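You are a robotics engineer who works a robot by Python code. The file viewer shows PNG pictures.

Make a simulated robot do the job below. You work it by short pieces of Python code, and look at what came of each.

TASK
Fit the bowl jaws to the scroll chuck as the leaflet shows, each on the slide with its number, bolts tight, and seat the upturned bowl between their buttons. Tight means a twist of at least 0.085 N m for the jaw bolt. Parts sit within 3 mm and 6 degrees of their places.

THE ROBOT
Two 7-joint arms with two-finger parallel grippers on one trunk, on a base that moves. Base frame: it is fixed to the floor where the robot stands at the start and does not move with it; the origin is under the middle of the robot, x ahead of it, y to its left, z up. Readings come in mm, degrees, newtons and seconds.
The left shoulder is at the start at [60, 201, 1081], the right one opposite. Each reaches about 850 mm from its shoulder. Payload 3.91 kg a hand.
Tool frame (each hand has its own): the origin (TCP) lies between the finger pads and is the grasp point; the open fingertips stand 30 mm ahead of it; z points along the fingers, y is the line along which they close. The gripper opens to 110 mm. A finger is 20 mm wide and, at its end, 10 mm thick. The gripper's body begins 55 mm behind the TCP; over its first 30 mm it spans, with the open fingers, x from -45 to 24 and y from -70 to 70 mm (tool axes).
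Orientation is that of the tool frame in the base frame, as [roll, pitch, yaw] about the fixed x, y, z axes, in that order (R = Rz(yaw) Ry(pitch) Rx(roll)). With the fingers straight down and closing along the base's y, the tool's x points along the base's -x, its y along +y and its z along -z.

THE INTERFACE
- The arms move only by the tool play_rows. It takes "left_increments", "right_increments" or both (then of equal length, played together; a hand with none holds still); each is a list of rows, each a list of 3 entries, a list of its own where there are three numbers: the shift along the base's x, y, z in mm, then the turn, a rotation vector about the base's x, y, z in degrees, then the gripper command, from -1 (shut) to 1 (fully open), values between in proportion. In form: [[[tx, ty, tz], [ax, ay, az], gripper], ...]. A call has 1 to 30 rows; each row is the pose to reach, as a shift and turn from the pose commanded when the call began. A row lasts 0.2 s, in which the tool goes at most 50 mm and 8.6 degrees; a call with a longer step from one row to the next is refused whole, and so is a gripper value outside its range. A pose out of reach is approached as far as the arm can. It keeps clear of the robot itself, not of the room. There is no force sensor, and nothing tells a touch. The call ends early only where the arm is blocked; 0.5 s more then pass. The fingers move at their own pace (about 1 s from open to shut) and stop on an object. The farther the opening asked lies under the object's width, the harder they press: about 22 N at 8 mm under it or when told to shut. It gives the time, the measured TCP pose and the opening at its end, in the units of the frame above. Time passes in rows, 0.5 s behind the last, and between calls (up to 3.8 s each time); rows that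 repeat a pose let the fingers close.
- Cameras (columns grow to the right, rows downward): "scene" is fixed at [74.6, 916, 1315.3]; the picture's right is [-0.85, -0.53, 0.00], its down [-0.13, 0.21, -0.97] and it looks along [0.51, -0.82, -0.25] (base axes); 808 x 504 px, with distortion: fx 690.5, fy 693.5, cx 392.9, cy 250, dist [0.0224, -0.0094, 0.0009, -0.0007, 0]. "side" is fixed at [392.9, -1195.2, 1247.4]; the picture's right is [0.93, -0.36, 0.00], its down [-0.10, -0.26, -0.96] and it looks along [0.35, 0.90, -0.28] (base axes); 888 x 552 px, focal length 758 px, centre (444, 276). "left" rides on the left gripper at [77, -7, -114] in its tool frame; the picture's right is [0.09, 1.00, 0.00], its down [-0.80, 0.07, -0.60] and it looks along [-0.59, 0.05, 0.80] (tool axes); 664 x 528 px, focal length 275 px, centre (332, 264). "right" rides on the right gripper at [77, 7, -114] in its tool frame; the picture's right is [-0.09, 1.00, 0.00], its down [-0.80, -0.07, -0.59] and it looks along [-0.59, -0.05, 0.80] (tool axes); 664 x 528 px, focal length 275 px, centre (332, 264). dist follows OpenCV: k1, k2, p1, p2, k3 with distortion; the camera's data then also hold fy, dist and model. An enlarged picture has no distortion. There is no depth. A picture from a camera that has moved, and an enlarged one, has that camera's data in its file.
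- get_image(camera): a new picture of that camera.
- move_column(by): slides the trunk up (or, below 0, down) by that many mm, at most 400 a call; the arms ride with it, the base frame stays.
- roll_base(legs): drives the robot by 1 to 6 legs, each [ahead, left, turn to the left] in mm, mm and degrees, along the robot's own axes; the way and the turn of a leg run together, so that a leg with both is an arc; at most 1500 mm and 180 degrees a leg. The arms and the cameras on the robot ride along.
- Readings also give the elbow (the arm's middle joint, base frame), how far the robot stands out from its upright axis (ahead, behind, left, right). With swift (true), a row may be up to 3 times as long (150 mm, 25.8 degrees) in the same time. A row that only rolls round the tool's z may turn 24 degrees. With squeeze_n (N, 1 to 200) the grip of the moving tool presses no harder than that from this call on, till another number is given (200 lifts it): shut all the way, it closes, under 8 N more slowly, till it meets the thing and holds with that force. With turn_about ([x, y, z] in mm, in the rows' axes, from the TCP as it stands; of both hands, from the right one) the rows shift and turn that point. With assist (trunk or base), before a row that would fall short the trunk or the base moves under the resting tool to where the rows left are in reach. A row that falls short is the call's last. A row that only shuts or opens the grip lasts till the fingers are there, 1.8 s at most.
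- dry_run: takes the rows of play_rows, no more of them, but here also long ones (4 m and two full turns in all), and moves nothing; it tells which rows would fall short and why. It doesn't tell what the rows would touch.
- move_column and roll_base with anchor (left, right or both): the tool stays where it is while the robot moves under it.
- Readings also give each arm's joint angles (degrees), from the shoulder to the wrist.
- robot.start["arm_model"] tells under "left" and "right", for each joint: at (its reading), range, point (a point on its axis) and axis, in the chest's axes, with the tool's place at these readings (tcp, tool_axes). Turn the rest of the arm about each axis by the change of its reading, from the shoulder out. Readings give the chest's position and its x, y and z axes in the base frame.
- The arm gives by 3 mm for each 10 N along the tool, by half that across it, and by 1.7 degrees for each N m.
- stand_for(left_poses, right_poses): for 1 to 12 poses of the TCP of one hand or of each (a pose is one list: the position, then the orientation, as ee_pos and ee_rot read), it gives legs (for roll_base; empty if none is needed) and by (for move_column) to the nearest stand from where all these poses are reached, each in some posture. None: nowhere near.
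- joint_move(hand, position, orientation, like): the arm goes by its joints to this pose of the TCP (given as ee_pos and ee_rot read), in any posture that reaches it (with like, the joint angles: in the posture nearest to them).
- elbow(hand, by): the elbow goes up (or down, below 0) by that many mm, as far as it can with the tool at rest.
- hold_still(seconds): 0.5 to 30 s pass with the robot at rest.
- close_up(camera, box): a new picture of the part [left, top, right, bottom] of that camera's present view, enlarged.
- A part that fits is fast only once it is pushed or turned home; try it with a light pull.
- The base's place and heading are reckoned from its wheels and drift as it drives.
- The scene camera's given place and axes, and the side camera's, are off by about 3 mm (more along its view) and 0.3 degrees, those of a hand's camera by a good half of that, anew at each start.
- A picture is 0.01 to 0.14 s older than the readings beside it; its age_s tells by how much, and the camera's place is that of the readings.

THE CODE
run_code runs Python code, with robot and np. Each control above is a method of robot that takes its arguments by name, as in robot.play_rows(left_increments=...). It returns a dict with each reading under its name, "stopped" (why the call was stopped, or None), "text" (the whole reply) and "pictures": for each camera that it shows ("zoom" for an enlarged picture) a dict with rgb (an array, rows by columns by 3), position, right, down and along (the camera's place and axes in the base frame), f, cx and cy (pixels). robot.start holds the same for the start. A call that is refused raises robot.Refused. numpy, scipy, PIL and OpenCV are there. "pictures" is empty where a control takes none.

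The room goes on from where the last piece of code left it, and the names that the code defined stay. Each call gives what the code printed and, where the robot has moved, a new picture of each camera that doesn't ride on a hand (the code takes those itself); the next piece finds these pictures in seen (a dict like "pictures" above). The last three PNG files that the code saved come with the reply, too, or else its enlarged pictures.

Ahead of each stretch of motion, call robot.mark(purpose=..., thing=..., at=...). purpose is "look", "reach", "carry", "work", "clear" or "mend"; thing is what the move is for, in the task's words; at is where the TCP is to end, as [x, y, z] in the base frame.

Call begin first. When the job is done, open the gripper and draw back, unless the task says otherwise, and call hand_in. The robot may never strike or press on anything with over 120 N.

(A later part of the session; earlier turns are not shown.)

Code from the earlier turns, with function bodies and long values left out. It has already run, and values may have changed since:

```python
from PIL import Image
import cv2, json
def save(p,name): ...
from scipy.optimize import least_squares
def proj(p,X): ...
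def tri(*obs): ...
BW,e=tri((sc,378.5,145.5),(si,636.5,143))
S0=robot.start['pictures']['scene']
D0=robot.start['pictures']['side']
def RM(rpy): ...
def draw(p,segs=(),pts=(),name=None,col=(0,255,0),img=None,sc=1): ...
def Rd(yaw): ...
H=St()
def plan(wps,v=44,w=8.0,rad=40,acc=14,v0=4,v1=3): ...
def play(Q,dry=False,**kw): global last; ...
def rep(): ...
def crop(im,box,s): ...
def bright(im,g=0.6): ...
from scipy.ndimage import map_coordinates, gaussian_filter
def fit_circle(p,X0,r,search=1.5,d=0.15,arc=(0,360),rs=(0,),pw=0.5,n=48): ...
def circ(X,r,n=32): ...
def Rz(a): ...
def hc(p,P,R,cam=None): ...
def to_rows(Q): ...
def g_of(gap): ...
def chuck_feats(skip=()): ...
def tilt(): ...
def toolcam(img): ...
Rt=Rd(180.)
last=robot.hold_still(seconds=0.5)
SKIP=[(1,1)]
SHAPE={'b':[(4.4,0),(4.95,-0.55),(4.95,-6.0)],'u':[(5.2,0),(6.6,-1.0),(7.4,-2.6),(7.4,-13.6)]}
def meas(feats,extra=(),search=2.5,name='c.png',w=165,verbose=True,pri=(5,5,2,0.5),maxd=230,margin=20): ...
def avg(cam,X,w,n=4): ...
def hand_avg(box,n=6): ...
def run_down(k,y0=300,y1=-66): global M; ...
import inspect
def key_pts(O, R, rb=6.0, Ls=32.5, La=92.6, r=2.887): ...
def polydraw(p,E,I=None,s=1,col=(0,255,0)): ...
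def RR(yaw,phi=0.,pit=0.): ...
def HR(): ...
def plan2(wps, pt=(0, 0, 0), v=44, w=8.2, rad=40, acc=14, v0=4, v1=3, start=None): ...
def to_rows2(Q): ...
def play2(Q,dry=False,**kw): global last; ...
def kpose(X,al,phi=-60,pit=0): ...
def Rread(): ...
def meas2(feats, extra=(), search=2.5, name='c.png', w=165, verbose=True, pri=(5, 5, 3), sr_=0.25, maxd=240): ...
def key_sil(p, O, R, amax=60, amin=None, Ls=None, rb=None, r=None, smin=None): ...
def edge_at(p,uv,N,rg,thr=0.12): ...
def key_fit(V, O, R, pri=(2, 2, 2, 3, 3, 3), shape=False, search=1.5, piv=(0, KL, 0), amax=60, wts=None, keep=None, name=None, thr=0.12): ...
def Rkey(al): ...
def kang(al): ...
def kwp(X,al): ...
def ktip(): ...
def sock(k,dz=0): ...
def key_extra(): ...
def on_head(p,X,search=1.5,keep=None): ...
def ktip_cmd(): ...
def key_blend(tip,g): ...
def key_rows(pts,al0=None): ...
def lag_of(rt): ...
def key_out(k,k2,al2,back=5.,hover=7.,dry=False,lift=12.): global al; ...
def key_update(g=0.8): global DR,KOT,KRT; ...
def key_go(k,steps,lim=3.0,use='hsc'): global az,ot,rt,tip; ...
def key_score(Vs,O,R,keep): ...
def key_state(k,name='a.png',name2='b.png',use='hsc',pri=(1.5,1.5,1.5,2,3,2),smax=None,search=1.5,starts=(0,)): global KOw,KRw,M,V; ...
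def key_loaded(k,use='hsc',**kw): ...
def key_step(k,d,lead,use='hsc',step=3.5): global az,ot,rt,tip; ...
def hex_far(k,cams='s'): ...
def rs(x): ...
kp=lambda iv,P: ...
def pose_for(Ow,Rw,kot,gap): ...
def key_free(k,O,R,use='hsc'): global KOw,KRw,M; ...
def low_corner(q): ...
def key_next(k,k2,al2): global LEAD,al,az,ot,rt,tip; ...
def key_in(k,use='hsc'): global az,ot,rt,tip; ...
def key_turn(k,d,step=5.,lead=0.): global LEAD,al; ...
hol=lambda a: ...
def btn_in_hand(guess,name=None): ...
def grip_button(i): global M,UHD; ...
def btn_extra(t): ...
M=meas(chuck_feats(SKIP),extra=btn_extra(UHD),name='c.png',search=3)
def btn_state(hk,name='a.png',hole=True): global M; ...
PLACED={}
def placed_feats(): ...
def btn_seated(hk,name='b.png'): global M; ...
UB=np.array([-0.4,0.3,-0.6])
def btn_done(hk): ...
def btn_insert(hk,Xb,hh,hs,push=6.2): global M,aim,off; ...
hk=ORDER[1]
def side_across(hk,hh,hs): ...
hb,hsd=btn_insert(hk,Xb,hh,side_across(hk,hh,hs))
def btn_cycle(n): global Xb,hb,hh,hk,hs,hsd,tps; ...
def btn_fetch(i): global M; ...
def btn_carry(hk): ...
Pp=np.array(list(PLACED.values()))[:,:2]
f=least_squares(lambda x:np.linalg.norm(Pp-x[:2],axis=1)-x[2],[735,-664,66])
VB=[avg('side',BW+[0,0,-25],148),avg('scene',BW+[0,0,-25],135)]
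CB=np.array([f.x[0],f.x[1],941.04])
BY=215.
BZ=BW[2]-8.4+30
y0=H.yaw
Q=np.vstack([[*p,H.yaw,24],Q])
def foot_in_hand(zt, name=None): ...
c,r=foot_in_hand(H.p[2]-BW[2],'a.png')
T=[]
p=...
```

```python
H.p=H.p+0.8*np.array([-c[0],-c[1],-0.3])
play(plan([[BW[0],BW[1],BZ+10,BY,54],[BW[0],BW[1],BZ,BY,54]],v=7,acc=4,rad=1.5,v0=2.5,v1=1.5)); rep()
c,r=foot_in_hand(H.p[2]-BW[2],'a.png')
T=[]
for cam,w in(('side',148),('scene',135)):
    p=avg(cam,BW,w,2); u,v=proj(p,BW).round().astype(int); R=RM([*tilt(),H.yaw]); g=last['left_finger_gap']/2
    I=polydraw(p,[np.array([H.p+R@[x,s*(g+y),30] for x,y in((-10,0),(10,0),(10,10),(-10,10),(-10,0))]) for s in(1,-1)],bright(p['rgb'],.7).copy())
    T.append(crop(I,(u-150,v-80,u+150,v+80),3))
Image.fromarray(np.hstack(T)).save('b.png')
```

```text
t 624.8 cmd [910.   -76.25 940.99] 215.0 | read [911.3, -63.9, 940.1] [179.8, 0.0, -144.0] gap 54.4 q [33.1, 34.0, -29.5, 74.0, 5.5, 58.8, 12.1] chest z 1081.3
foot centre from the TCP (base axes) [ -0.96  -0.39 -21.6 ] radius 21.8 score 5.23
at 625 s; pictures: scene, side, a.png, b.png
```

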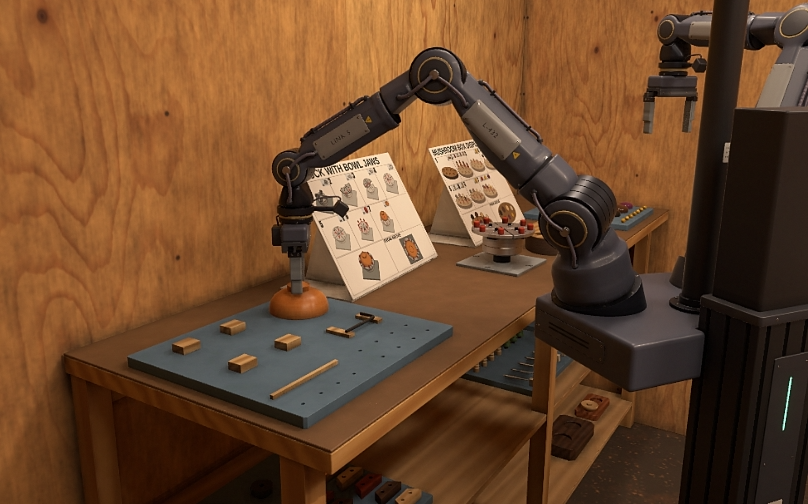

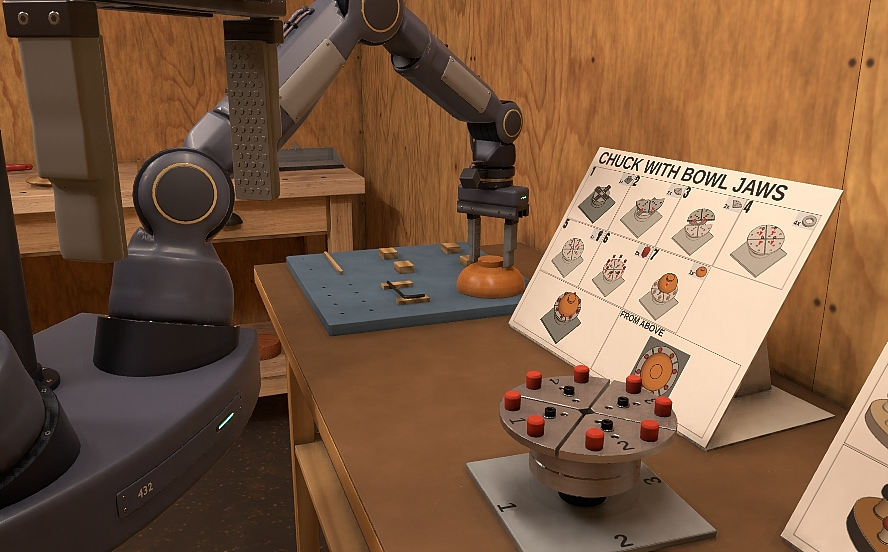

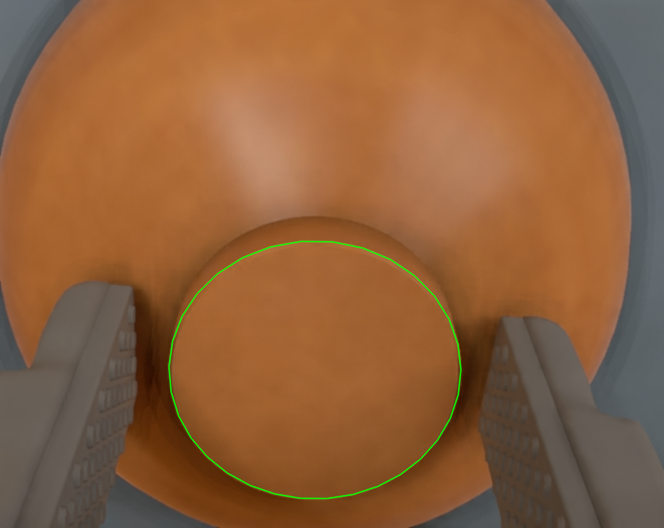

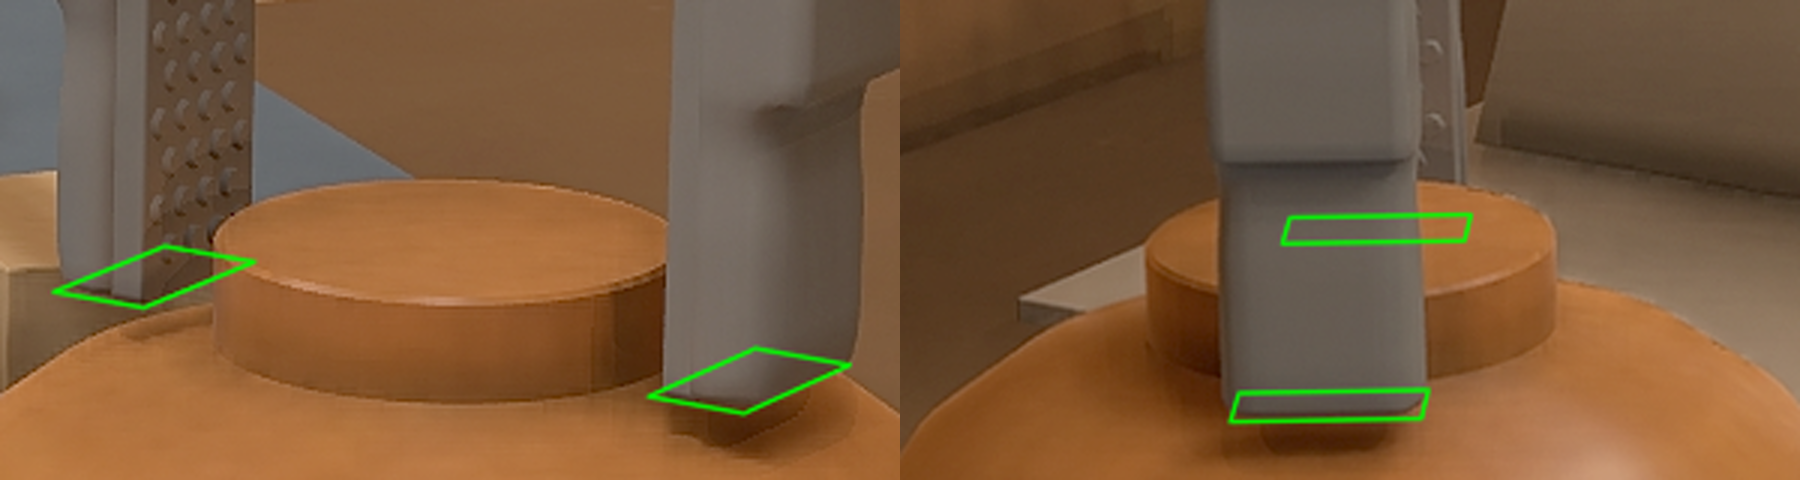

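```python
H.p=H.p+[0.6,0.25,0.3]
play([[BW[0],BW[1],BZ,BY,54],[BW[0],BW[1],BZ,BY,0]],squeeze_n=200); rep()
assert 41<last['left_finger_gap']<45
c,r=foot_in_hand(21.7,'a.png'); FH=Rd(H.yaw).T@c
H.p=H.p+UB; p=H.p.copy(); T=CB-c
Q=plan([[p[0],p[1],990,BY,0],[812,-240,1036,BY,0],[T[0],T[1],1054,BY,0],[T[0],T[1],1034.5,BY,0]],rad=[24,120,12],v=31,w=8,v0=2.5,acc=7,v1=2)
print(len(Q)); r=robot.dry_run(left_increments=to_rows(Q[:30])); print(r['text'])
if len(Q)<=30:
    robot.mark(purpose='carry',thing='bowl',at=[float(T[0]),float(T[1]),1014.5])
    play(Q); rep()
    full=robot.get_image(camera='left')['pictures']['left']; save(full,'b.png')
```

```text
t 626.1 cmd [910.   -76.25 940.99] 215.0 | read [911.0, -64.1, 940.1] [179.5, -0.3, -144.1] gap 42.3 q [33.0, 34.0, -29.6, 74.0, 5.4, 58.9, 12.2] chest z 1081.3
foot centre from the TCP (base axes) [ -0.63  -0.33 -21.7 ] radius 22.05 score 4.44
28
every row is in reach
t 632.9 cmd [ 736.13 -663.07 1034.5 ] 215.0 | read [744.3, -654.6, 1034.4] [179.9, 0.0, -143.9] gap 0.0 q [-31.0, 48.6, -15.4, 67.5, -7.6, 72.0, 92.9] chest z 1081.7
at 633 s; pictures: scene, side, a.png, b.png
```

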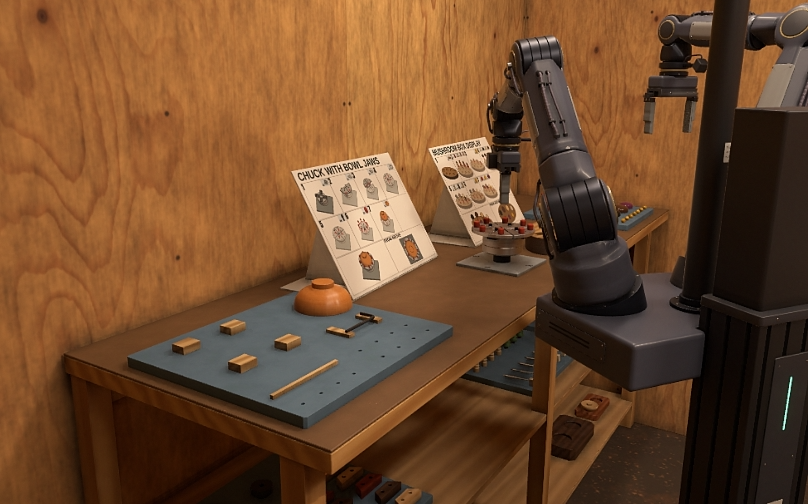

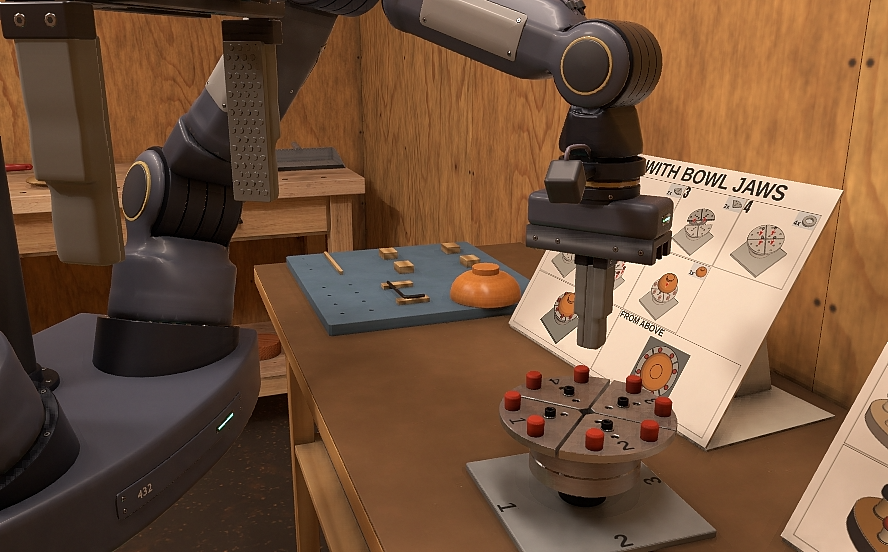

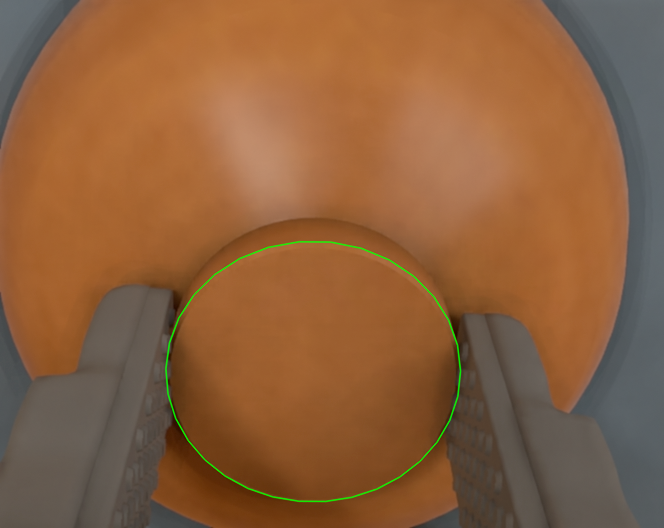

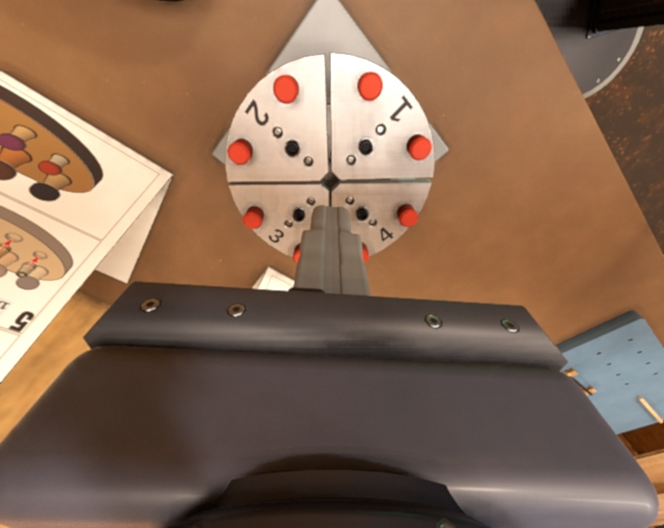

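```python
S1=robot.get_image(camera='scene')['pictures']['scene']; D1=robot.get_image(camera='side')['pictures']['side']
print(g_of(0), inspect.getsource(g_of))
Xg,miss=tri((seen['scene'],321,282),(seen['side'],485,266.5)); print(Xg,miss)
VB=[avg('side',Xg+[0,0,-25],148),avg('scene',Xg+[0,0,-25],135)]
Xg[2]=BW[2]; obs=[]
for p in VB:
    cc,rr,s=fit_circle(p,Xg,21.8,search=6,d=0.5,n=72); obs.append((p,*proj(p,cc))); print(cc,s)
BW2,miss=tri(*obs); print('foot top',BW2,miss,'moved by',BW2-BW)
T=[]
for p in VB:
    I=bright(p['rgb'],.7).copy(); E=[np.array([BW2+[r*np.cos(t),r*np.sin(t),z] for t in np.linspace(0,2*np.pi,60)]) for r,z in((22,0),(22,-9.3),(57.5,-51.4))]
    T.append(polydraw(p,E,I)[:500])
Image.fromarray(np.hstack(T)).save('a.png')
print(Q[:14,:3].round(1))
# what else has changed since the start, away from the chuck and tray
d=lambda a,b:np.clip(np.abs(gaussian_filter(a['rgb'].astype(float).mean(-1),1)-gaussian_filter(b['rgb'].astype(float).mean(-1),1))*5,0,255).astype(np.uint8)
Image.fromarray(np.hstack([d(S1,S0),d(D1,D0)[:504]])).save('b.png')
```

```text
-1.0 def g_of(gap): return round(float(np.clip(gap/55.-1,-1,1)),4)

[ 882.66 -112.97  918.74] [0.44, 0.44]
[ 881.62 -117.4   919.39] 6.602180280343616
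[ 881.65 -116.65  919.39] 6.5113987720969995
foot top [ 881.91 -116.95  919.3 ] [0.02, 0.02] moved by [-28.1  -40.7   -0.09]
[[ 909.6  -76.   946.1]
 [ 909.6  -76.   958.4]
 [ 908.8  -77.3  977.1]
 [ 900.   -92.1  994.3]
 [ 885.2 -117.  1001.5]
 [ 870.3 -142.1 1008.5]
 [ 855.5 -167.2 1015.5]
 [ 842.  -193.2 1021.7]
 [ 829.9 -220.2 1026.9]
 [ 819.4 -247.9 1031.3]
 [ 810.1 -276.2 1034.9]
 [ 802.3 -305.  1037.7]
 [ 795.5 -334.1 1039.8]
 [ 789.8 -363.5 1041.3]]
at 633 s; pictures: a.png, b.png
```

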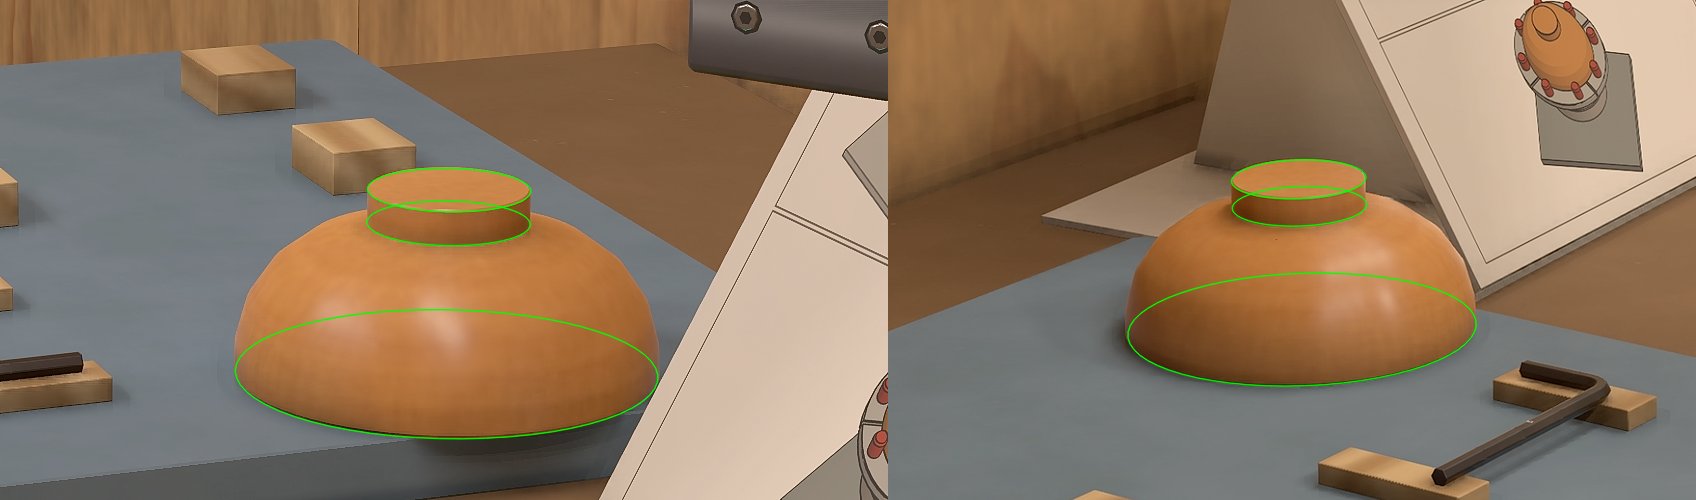

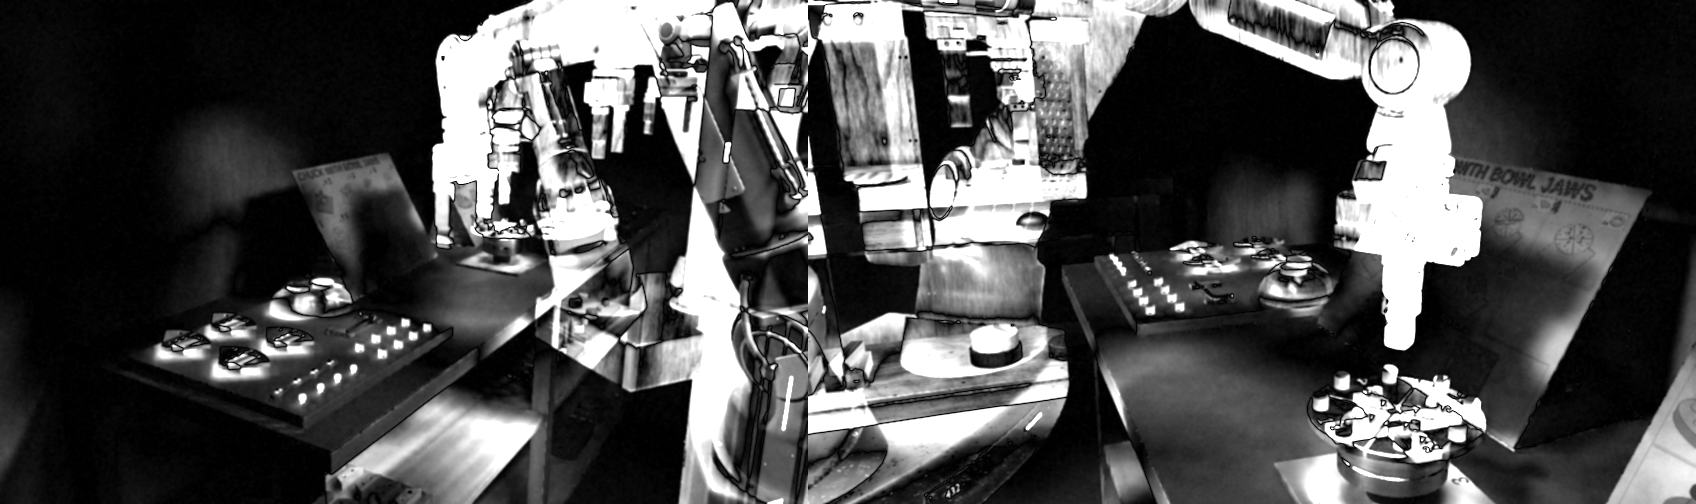

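```python
BW1=BW.copy(); BW=np.array([881.85,-116.95,919.35]); BY=162.; BZ=BW[2]-8.9+30
M=meas(chuck_feats(SKIP)+placed_feats(),name=None,search=3,maxd=260); print(np.round([M.err[k] for k in M.err if k[0]=='u'],2))
H.p=H.p+0.6*M.x[:3]-UB+[-0.6,-1.2,0]; p=H.p.copy(); y0=H.yaw
Q=plan([[785,-340,1020,(y0+BY)/2,40],[BW[0]-14,BW[1]-26,990,BY,60],[BW[0],BW[1],975,BY,60],[BW[0],BW[1],958,BY,60]],rad=[150,26,9],v=46,w=8.3,v0=4,acc=14,v1=2)
r=robot.dry_run(left_increments=to_rows(Q)); assert 'every row' in r['text'] and len(Q)<=30
robot.mark(purpose='mend',thing='bowl',at=[float(BW[0]),float(BW[1]),float(BZ)])
play(Q); rep()
c,r=foot_in_hand(H.p[2]-BW[2],'a.png')
def finger_views(X,name='b.png',hw=(190,130,90),s=2):
    T=[]
    for cam,w in(('side',148),('scene',135)):
        p=avg(cam,X,w,2); u,v=proj(p,X).round().astype(int); R=RM([*tilt(),H.yaw]); g=last['left_finger_gap']/2
        I=polydraw(p,[np.array([H.p+R@[x,sg*(g+y),30] for x,y in((-10,0),(10,0),(10,10),(-10,10),(-10,0))]) for sg in(1,-1)],bright(p['rgb'],.7).copy())
        T.append(crop(I,(u-hw[0],v-hw[1],u+hw[0],v+hw[2]),s))
    Image.fromarray(np.hstack(T)).save(name)
finger_views(BW)
```

```text
hand off [ 0.23  0.51 -1.01  0.06  0.01  0.  ] n 12 median res 0.1 max 0.49
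[[ 0.03 -0.02]
 [-0.04  0.04]
 [ 0.1  -0.15]
 [ 0.05  0.05]
 [-0.04  0.11]
 [ 0.02 -0.  ]]
t 637.8 cmd [ 881.85 -116.95  958.  ] 162.0 | read [884.6, -104.4, 959.6] [179.9, -0.4, 162.7] gap 60.0 q [31.9, 26.2, -21.3, 83.7, -4.5, 56.4, -31.1] chest z 1082.1
foot centre from the TCP (base axes) [ -2.25  -0.75 -38.65] radius 21.55 score 4.66
at 638 s; pictures: scene, side, a.png, b.png
```

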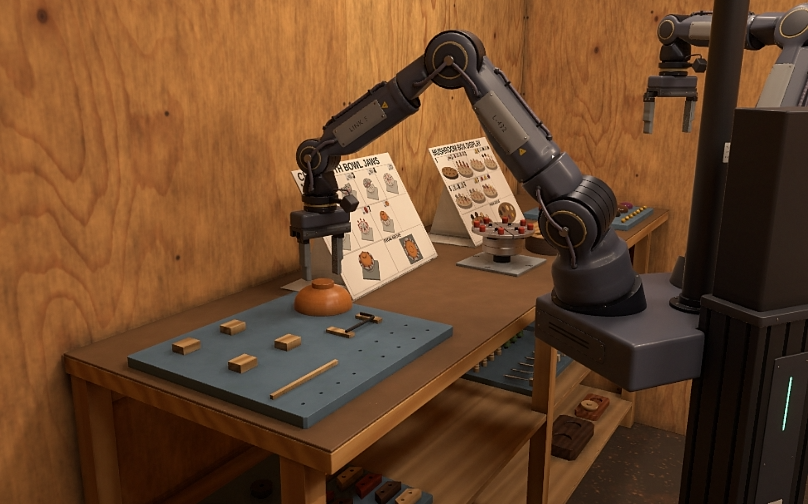

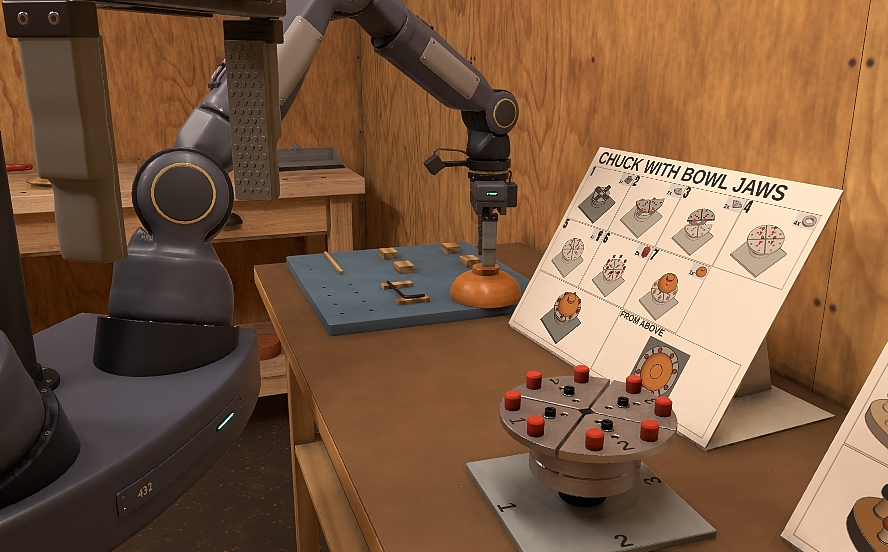

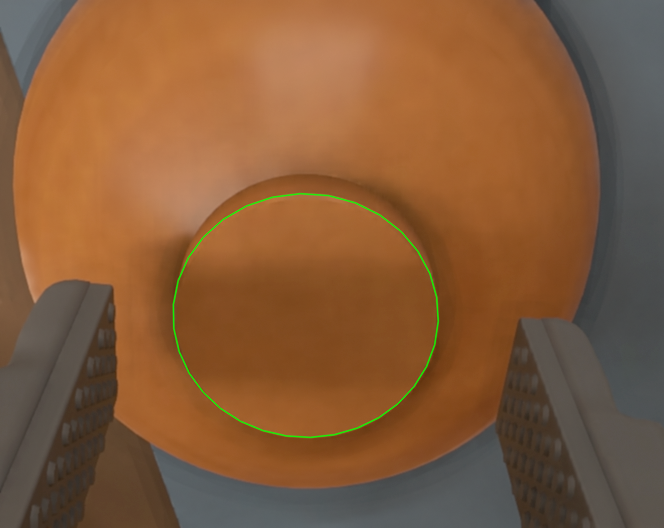

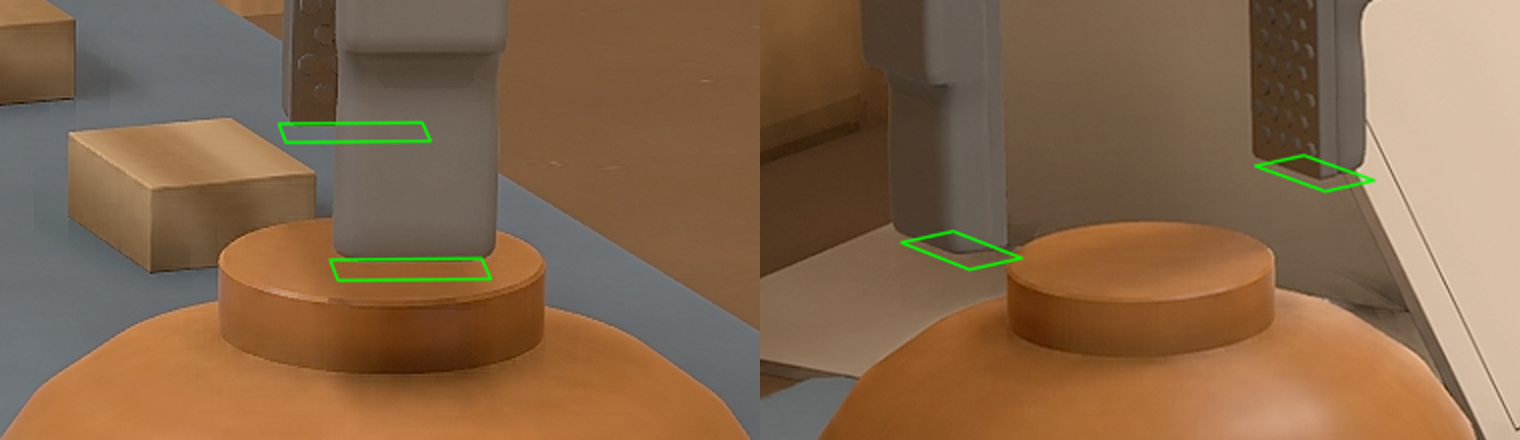

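```python
H.p=H.p+0.85*np.array([1.2,1.1,2.2])
play(plan([[BW[0],BW[1],BZ+10,BY,54],[BW[0],BW[1],BZ,BY,54]],v=7,acc=4,rad=1.5,v0=2.5,v1=1.5)); rep()
c,r=foot_in_hand(H.p[2]-BW[2],'a.png'); finger_views(BW,hw=(150,80,80),s=3)
```

```text
t 639.1 cmd [ 881.85 -116.95  940.45] 162.0 | read [882.4, -105.8, 939.3] [179.9, -0.5, 162.7] gap 53.9 q [32.7, 28.2, -21.1, 84.8, -4.0, 53.4, -31.3] chest z 1082.1
foot centre from the TCP (base axes) [  1.05  -0.12 -21.1 ] radius 21.8 score 4.42
at 639 s; pictures: scene, side, a.png, b.png
```

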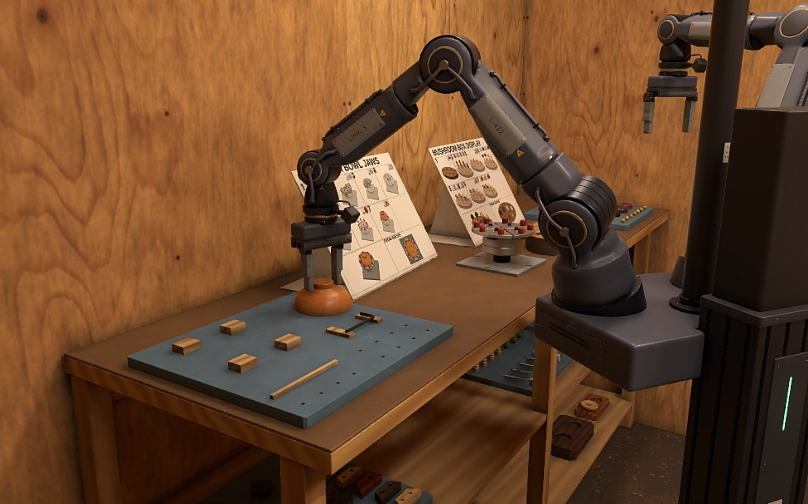

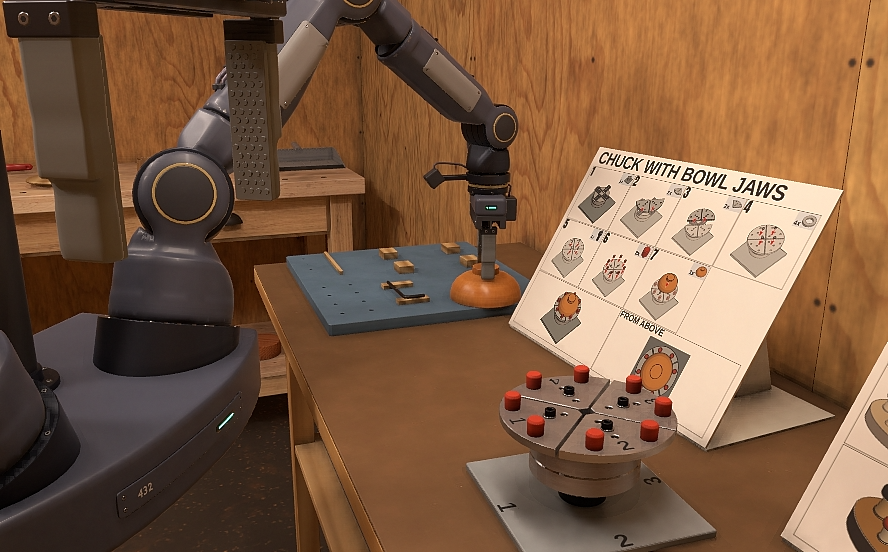

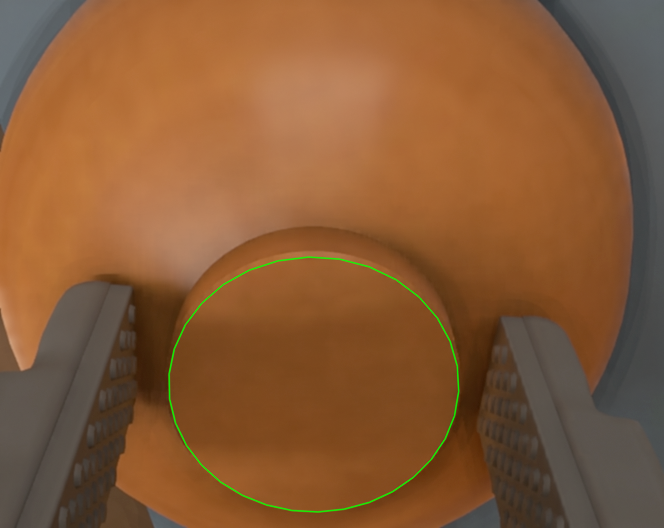

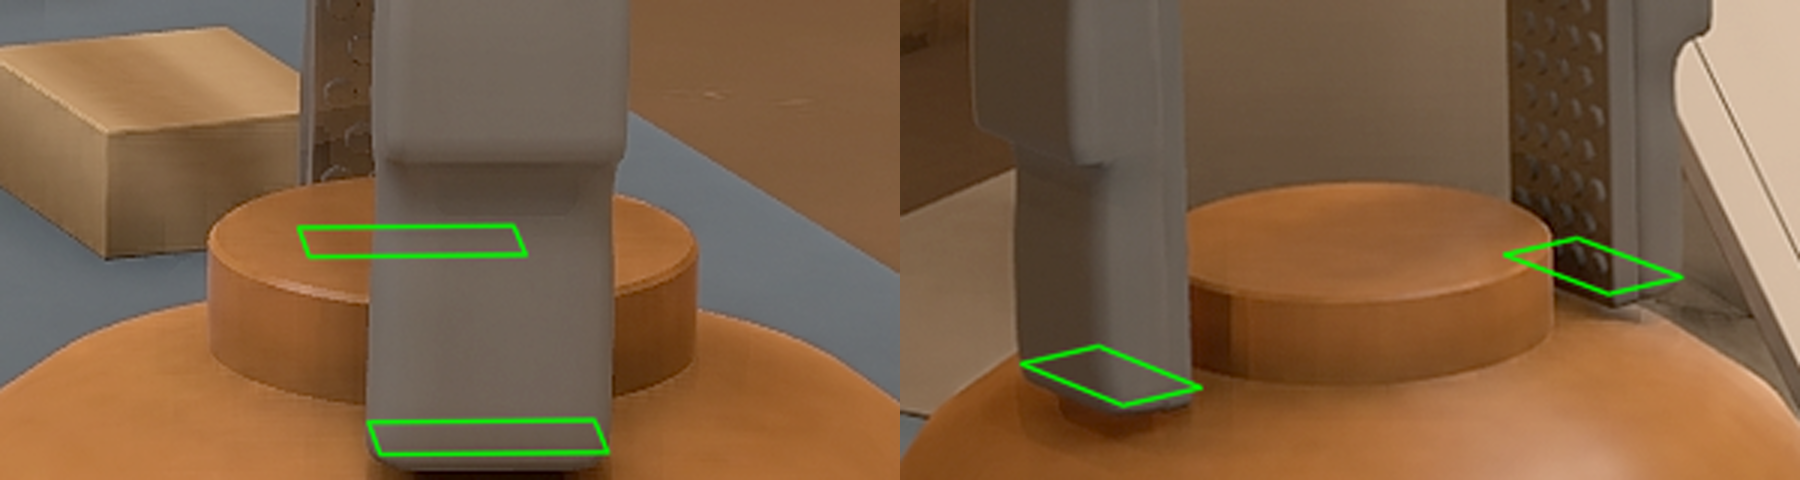

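```python
SHAPE['w']=[(21.3,0),(22,-0.7),(22,-9.3)]
def bowl_pose(guess,name=None,search=3):
    # foot top from the two fixed cameras, by the bowl's rim and foot circles
    obs=[]; T=[]
    for cam,w in(('side',148),('scene',135)):
        p=avg(cam,guess+[0,0,-25],w,3); cc,rr,s=fit_circle(p,guess,21.8,search=search,d=0.5,n=72); obs.append((p,*proj(p,cc)))
    X,miss=tri(*obs)
    if name:
        for p,_,_ in obs: T.append(polydraw(p,[np.array([X+[r*np.cos(t),r*np.sin(t),z] for t in np.linspace(0,2*np.pi,60)]) for r,z in((22,0),(22,-9.3),(57.5,-51.4))],bright(p['rgb'],.7).copy())[:500])
        Image.fromarray(np.hstack(T)).save(name)
    return X
FB=[255,130,405,249]
def hand_shot(): return hand_avg(FB,3)
def slip(a,b,name=None):
    # shift of the foot's top and of the bowl's side edges between two hand pictures (pixels)
    A,B=[gaussian_filter(x['rgbf'].sum(-1),1.2) for x in(a,b)]; q=toolcam(a); out=[]
    ca,ra,_=fit_circle(q,np.array([0,0,-20.7]),21.8,search=3,d=0.25,rs=(-0.25,0,0.25),n=72); cb,rb,_=fit_circle(toolcam(b),np.array([0,0,-20.7]),21.8,search=5,d=0.25,rs=(-0.5,-0.25,0,0.25),n=72)
    print('foot in hand',(Rt.T@ca).round(2),ra,'->',(Rt.T@cb).round(2),rb)
    if name: Image.fromarray(np.hstack([a['rgb'],b['rgb'],np.repeat(np.clip(128+(B/B.mean()-A/A.mean())*500,0,255).astype(np.uint8)[...,None],3,2)])).save(name)
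play([[*H.p,H.yaw,0]],squeeze_n=200); rep(); G0=hand_shot(); finger_views(BW,'c.png',hw=(150,80,80),s=3)
p=H.p.copy(); play([[*(p+[0,0,dz]),BY,0] for dz in(1.5,3.7,6,7.5)]); rep()
G1=hand_shot(); slip(G0,G1,'a.png'); print(bowl_pose(BW+[0,0,7],'b.png')-BW)
```

```text
t 640.7 cmd [ 881.85 -116.95  940.45] 162.0 | read [883.1, -104.8, 940.5] [180.0, -0.3, 162.8] gap 43.0 q [32.7, 27.9, -21.1, 84.9, -3.9, 53.4, -31.4] chest z 1082.1
t 641.9 cmd [ 881.85 -116.95  947.95] 162.0 | read [882.1, -106.0, 946.1] [179.9, -0.3, 162.7] gap 43.0 q [32.3, 27.2, -21.2, 85.0, -4.2, 54.0, -31.2] chest z 1082.1
foot in hand [ 0.2 -0.2 20.7] 21.8 -> [ 0.19 -0.16 20.7 ] 21.8
[-0.62  0.1   5.96]
at 642 s; pictures: scene, side, c.png, a.png, b.png
```

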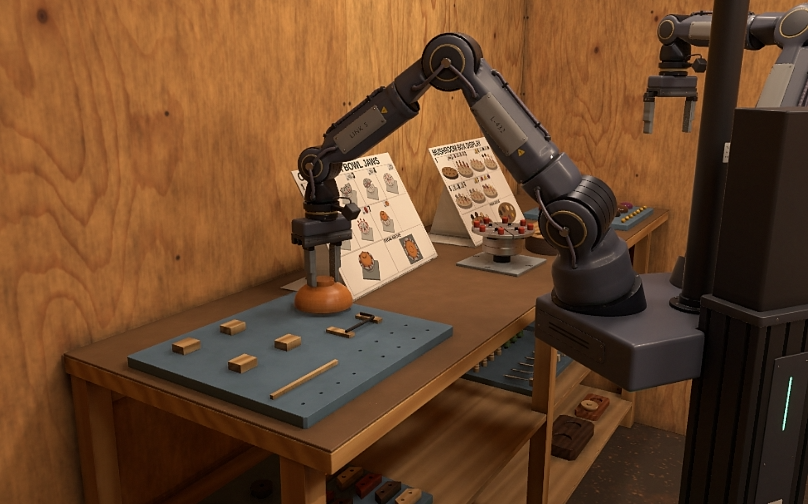

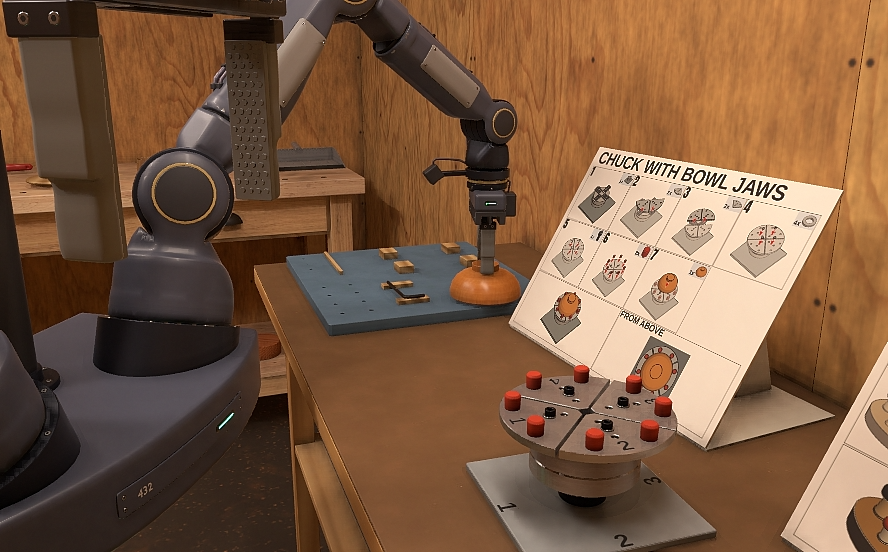

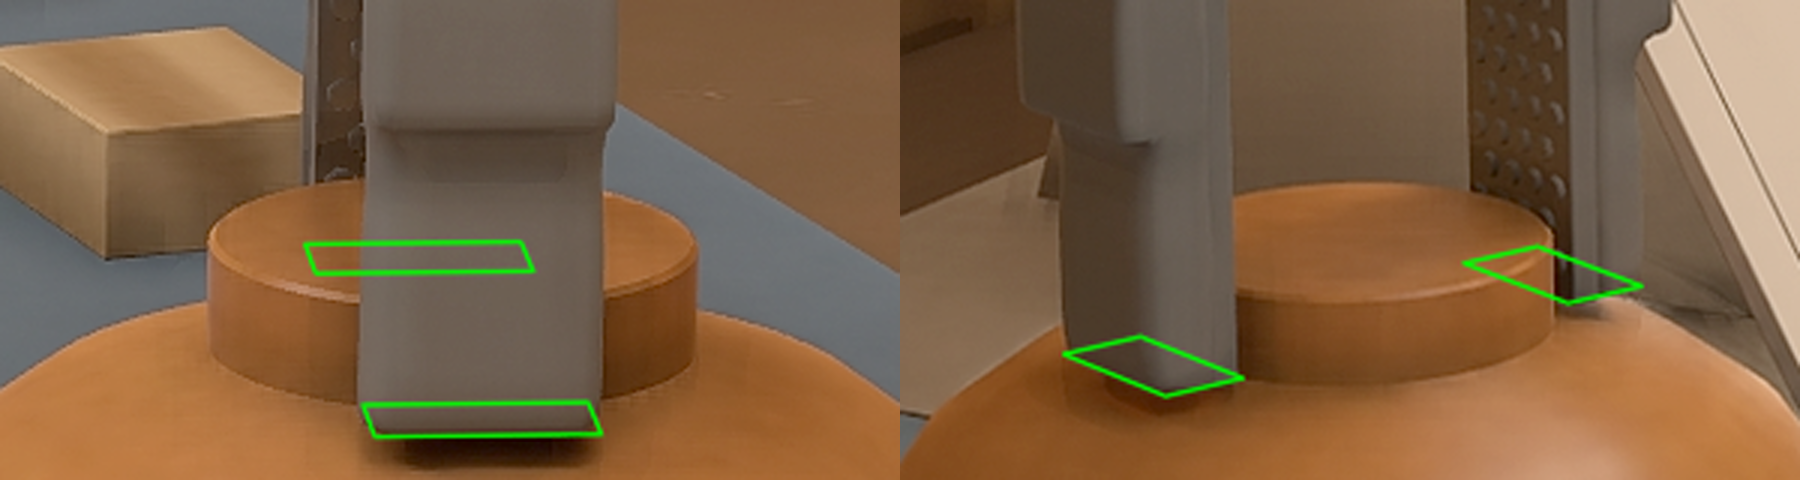

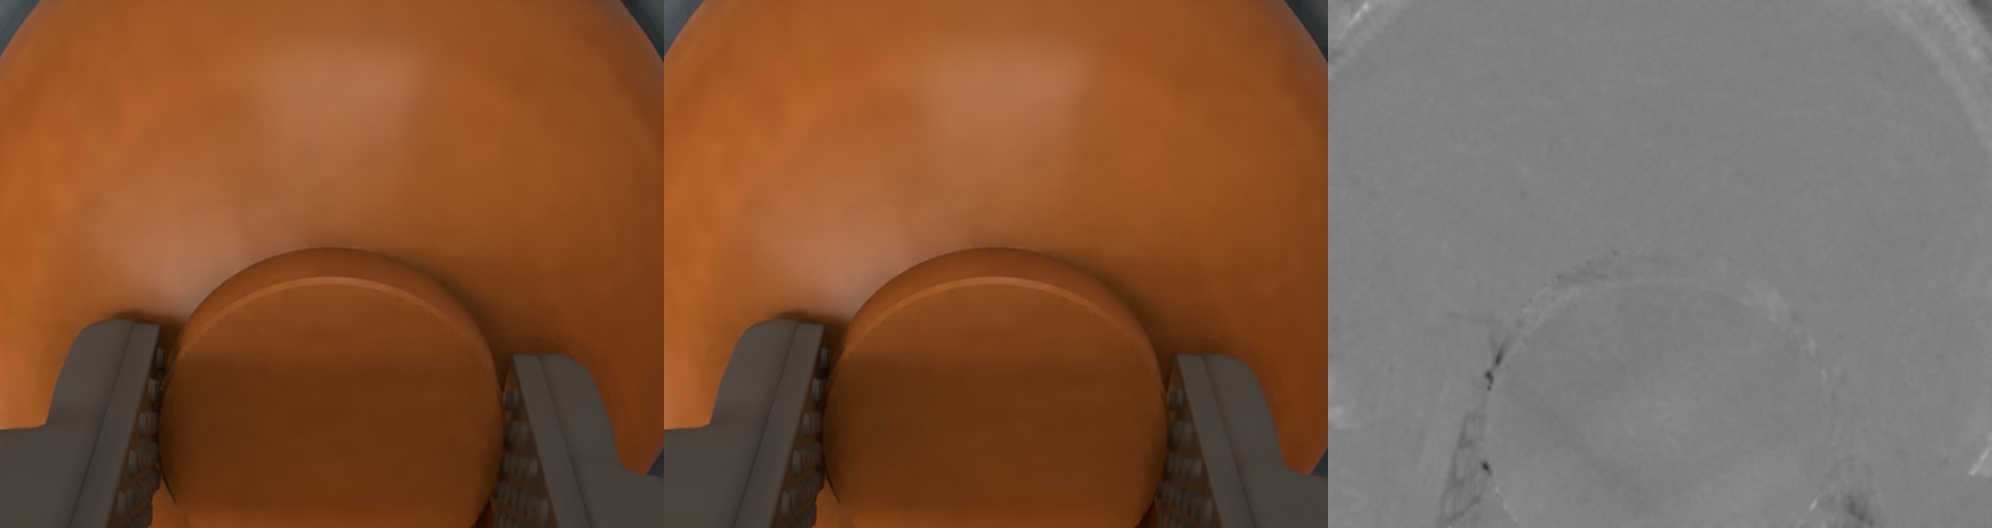

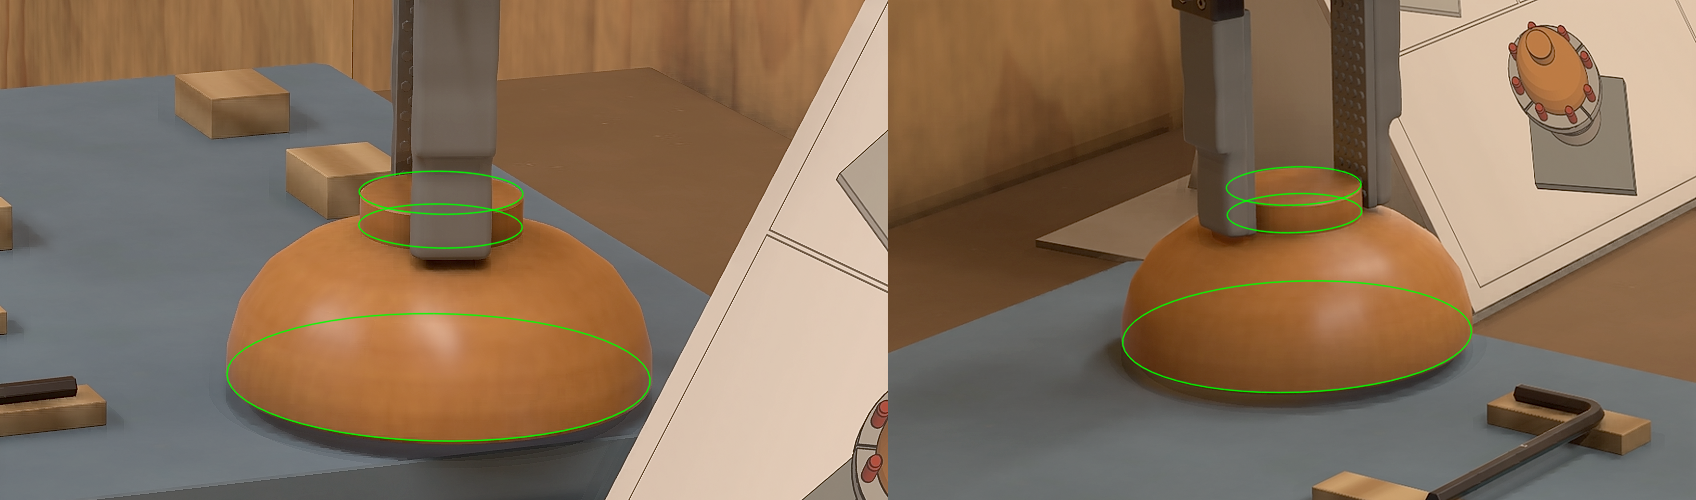

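```python
FC=np.array([-0.15,0.2,-21.2])     # foot top from the TCP, base axes at this hand turn
T=CB-FC
robot.mark(purpose='carry',thing='bowl',at=[float(T[0]),float(T[1]),1013.7])
p=H.p.copy()
Q=plan([[p[0]-4,p[1]-4,961,BY,0],[800,-205,962,BY,0],[768,-370,962,BY,0]],rad=[8,60],v=15,w=8,v0=2,acc=2.5,v1=2)
print(len(Q)); r=robot.dry_run(left_increments=to_rows(Q)); assert 'every row' in r['text'] and len(Q)<=30
play(Q); rep(); G2=hand_shot(); slip(G1,G2,'a.png')
```

```text
26
t 647.6 cmd [ 768. -370.  962.] 162.0 | read [772.0, -359.5, 959.5] [179.9, -0.3, 162.7] gap 43.0 q [-4.2, 21.5, -17.2, 110.1, -18.5, 46.9, 17.6] chest z 1082.1
foot in hand [ 0.2  -0.17 20.7 ] 21.8 -> [-0.5 -0.1 20.7] 21.55
at 648 s; pictures: scene, side, a.png
```

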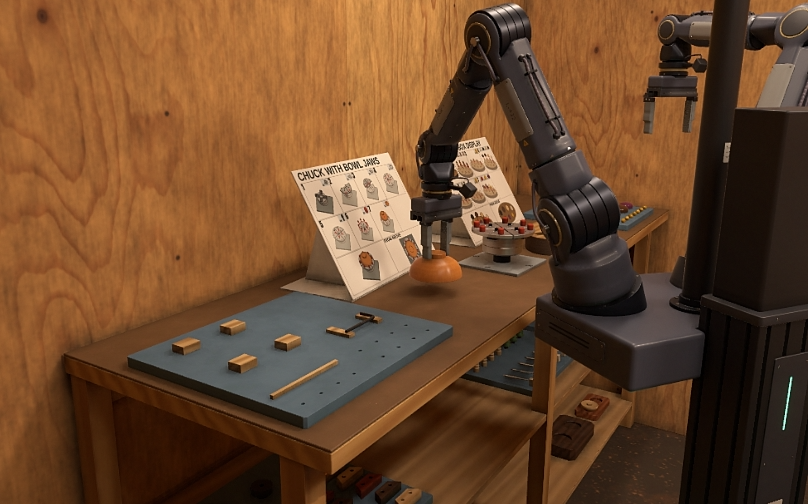

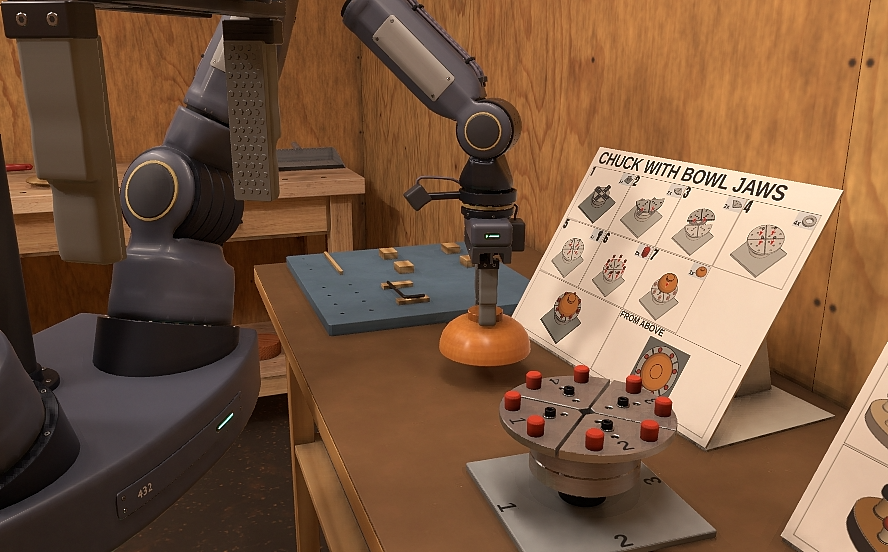

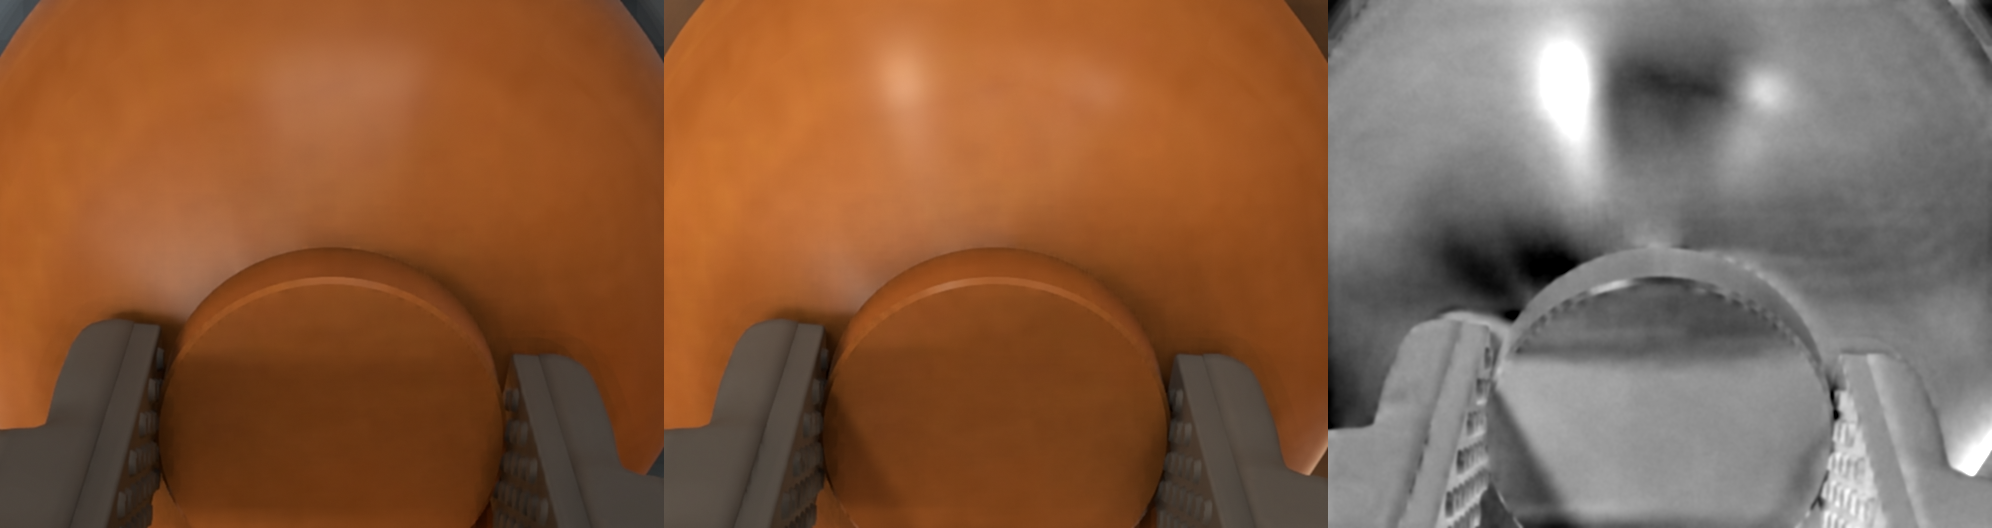

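```python
H.p=H.p+UB+[-0.5,-1.0,-0.8]
Q=plan([[757,-455,975,BY,0],[750,-510,1045,BY,0],[T[0],T[1],1045,BY,0],[T[0],T[1],1034,BY,0]],rad=[35,30,7],v=15,w=8,v0=2,acc=2.5,v1=1.5)
d=np.linalg.norm(Q[:,:2]-CB[:2],axis=1); print(len(Q),[(round(a),round(q[2]-72.6)) for a,q in zip(d,Q) if 110<a<190])
r=robot.dry_run(left_increments=to_rows(Q)); assert 'every row' in r['text'] and len(Q)<=30
play(Q); rep(); G3=hand_shot(); slip(G1,G3,'a.png')
full=robot.get_image(camera='left')['pictures']['left']; save(full,'b.png')
print(bowl_pose(H.p+FC,'c.png')-CB)
```

```text
29 [(182, 937), (173, 949), (162, 959), (150, 967), (136, 971), (121, 972)]
t 654.3 cmd [ 735.65 -663.6  1034.  ] 162.0 | read [745.2, -655.2, 1032.6] [179.9, -0.4, 162.8] gap 43.0 q [-27.4, 48.2, -8.7, 67.3, -12.6, 72.8, 42.6] chest z 1081.0
foot in hand [ 0.2  -0.17 20.7 ] 21.8 -> [-0.5  -0.04 20.7 ] 21.55
[-0.1  -0.73 71.84]
at 654 s; pictures: scene, side, a.png, b.png, c.png
```

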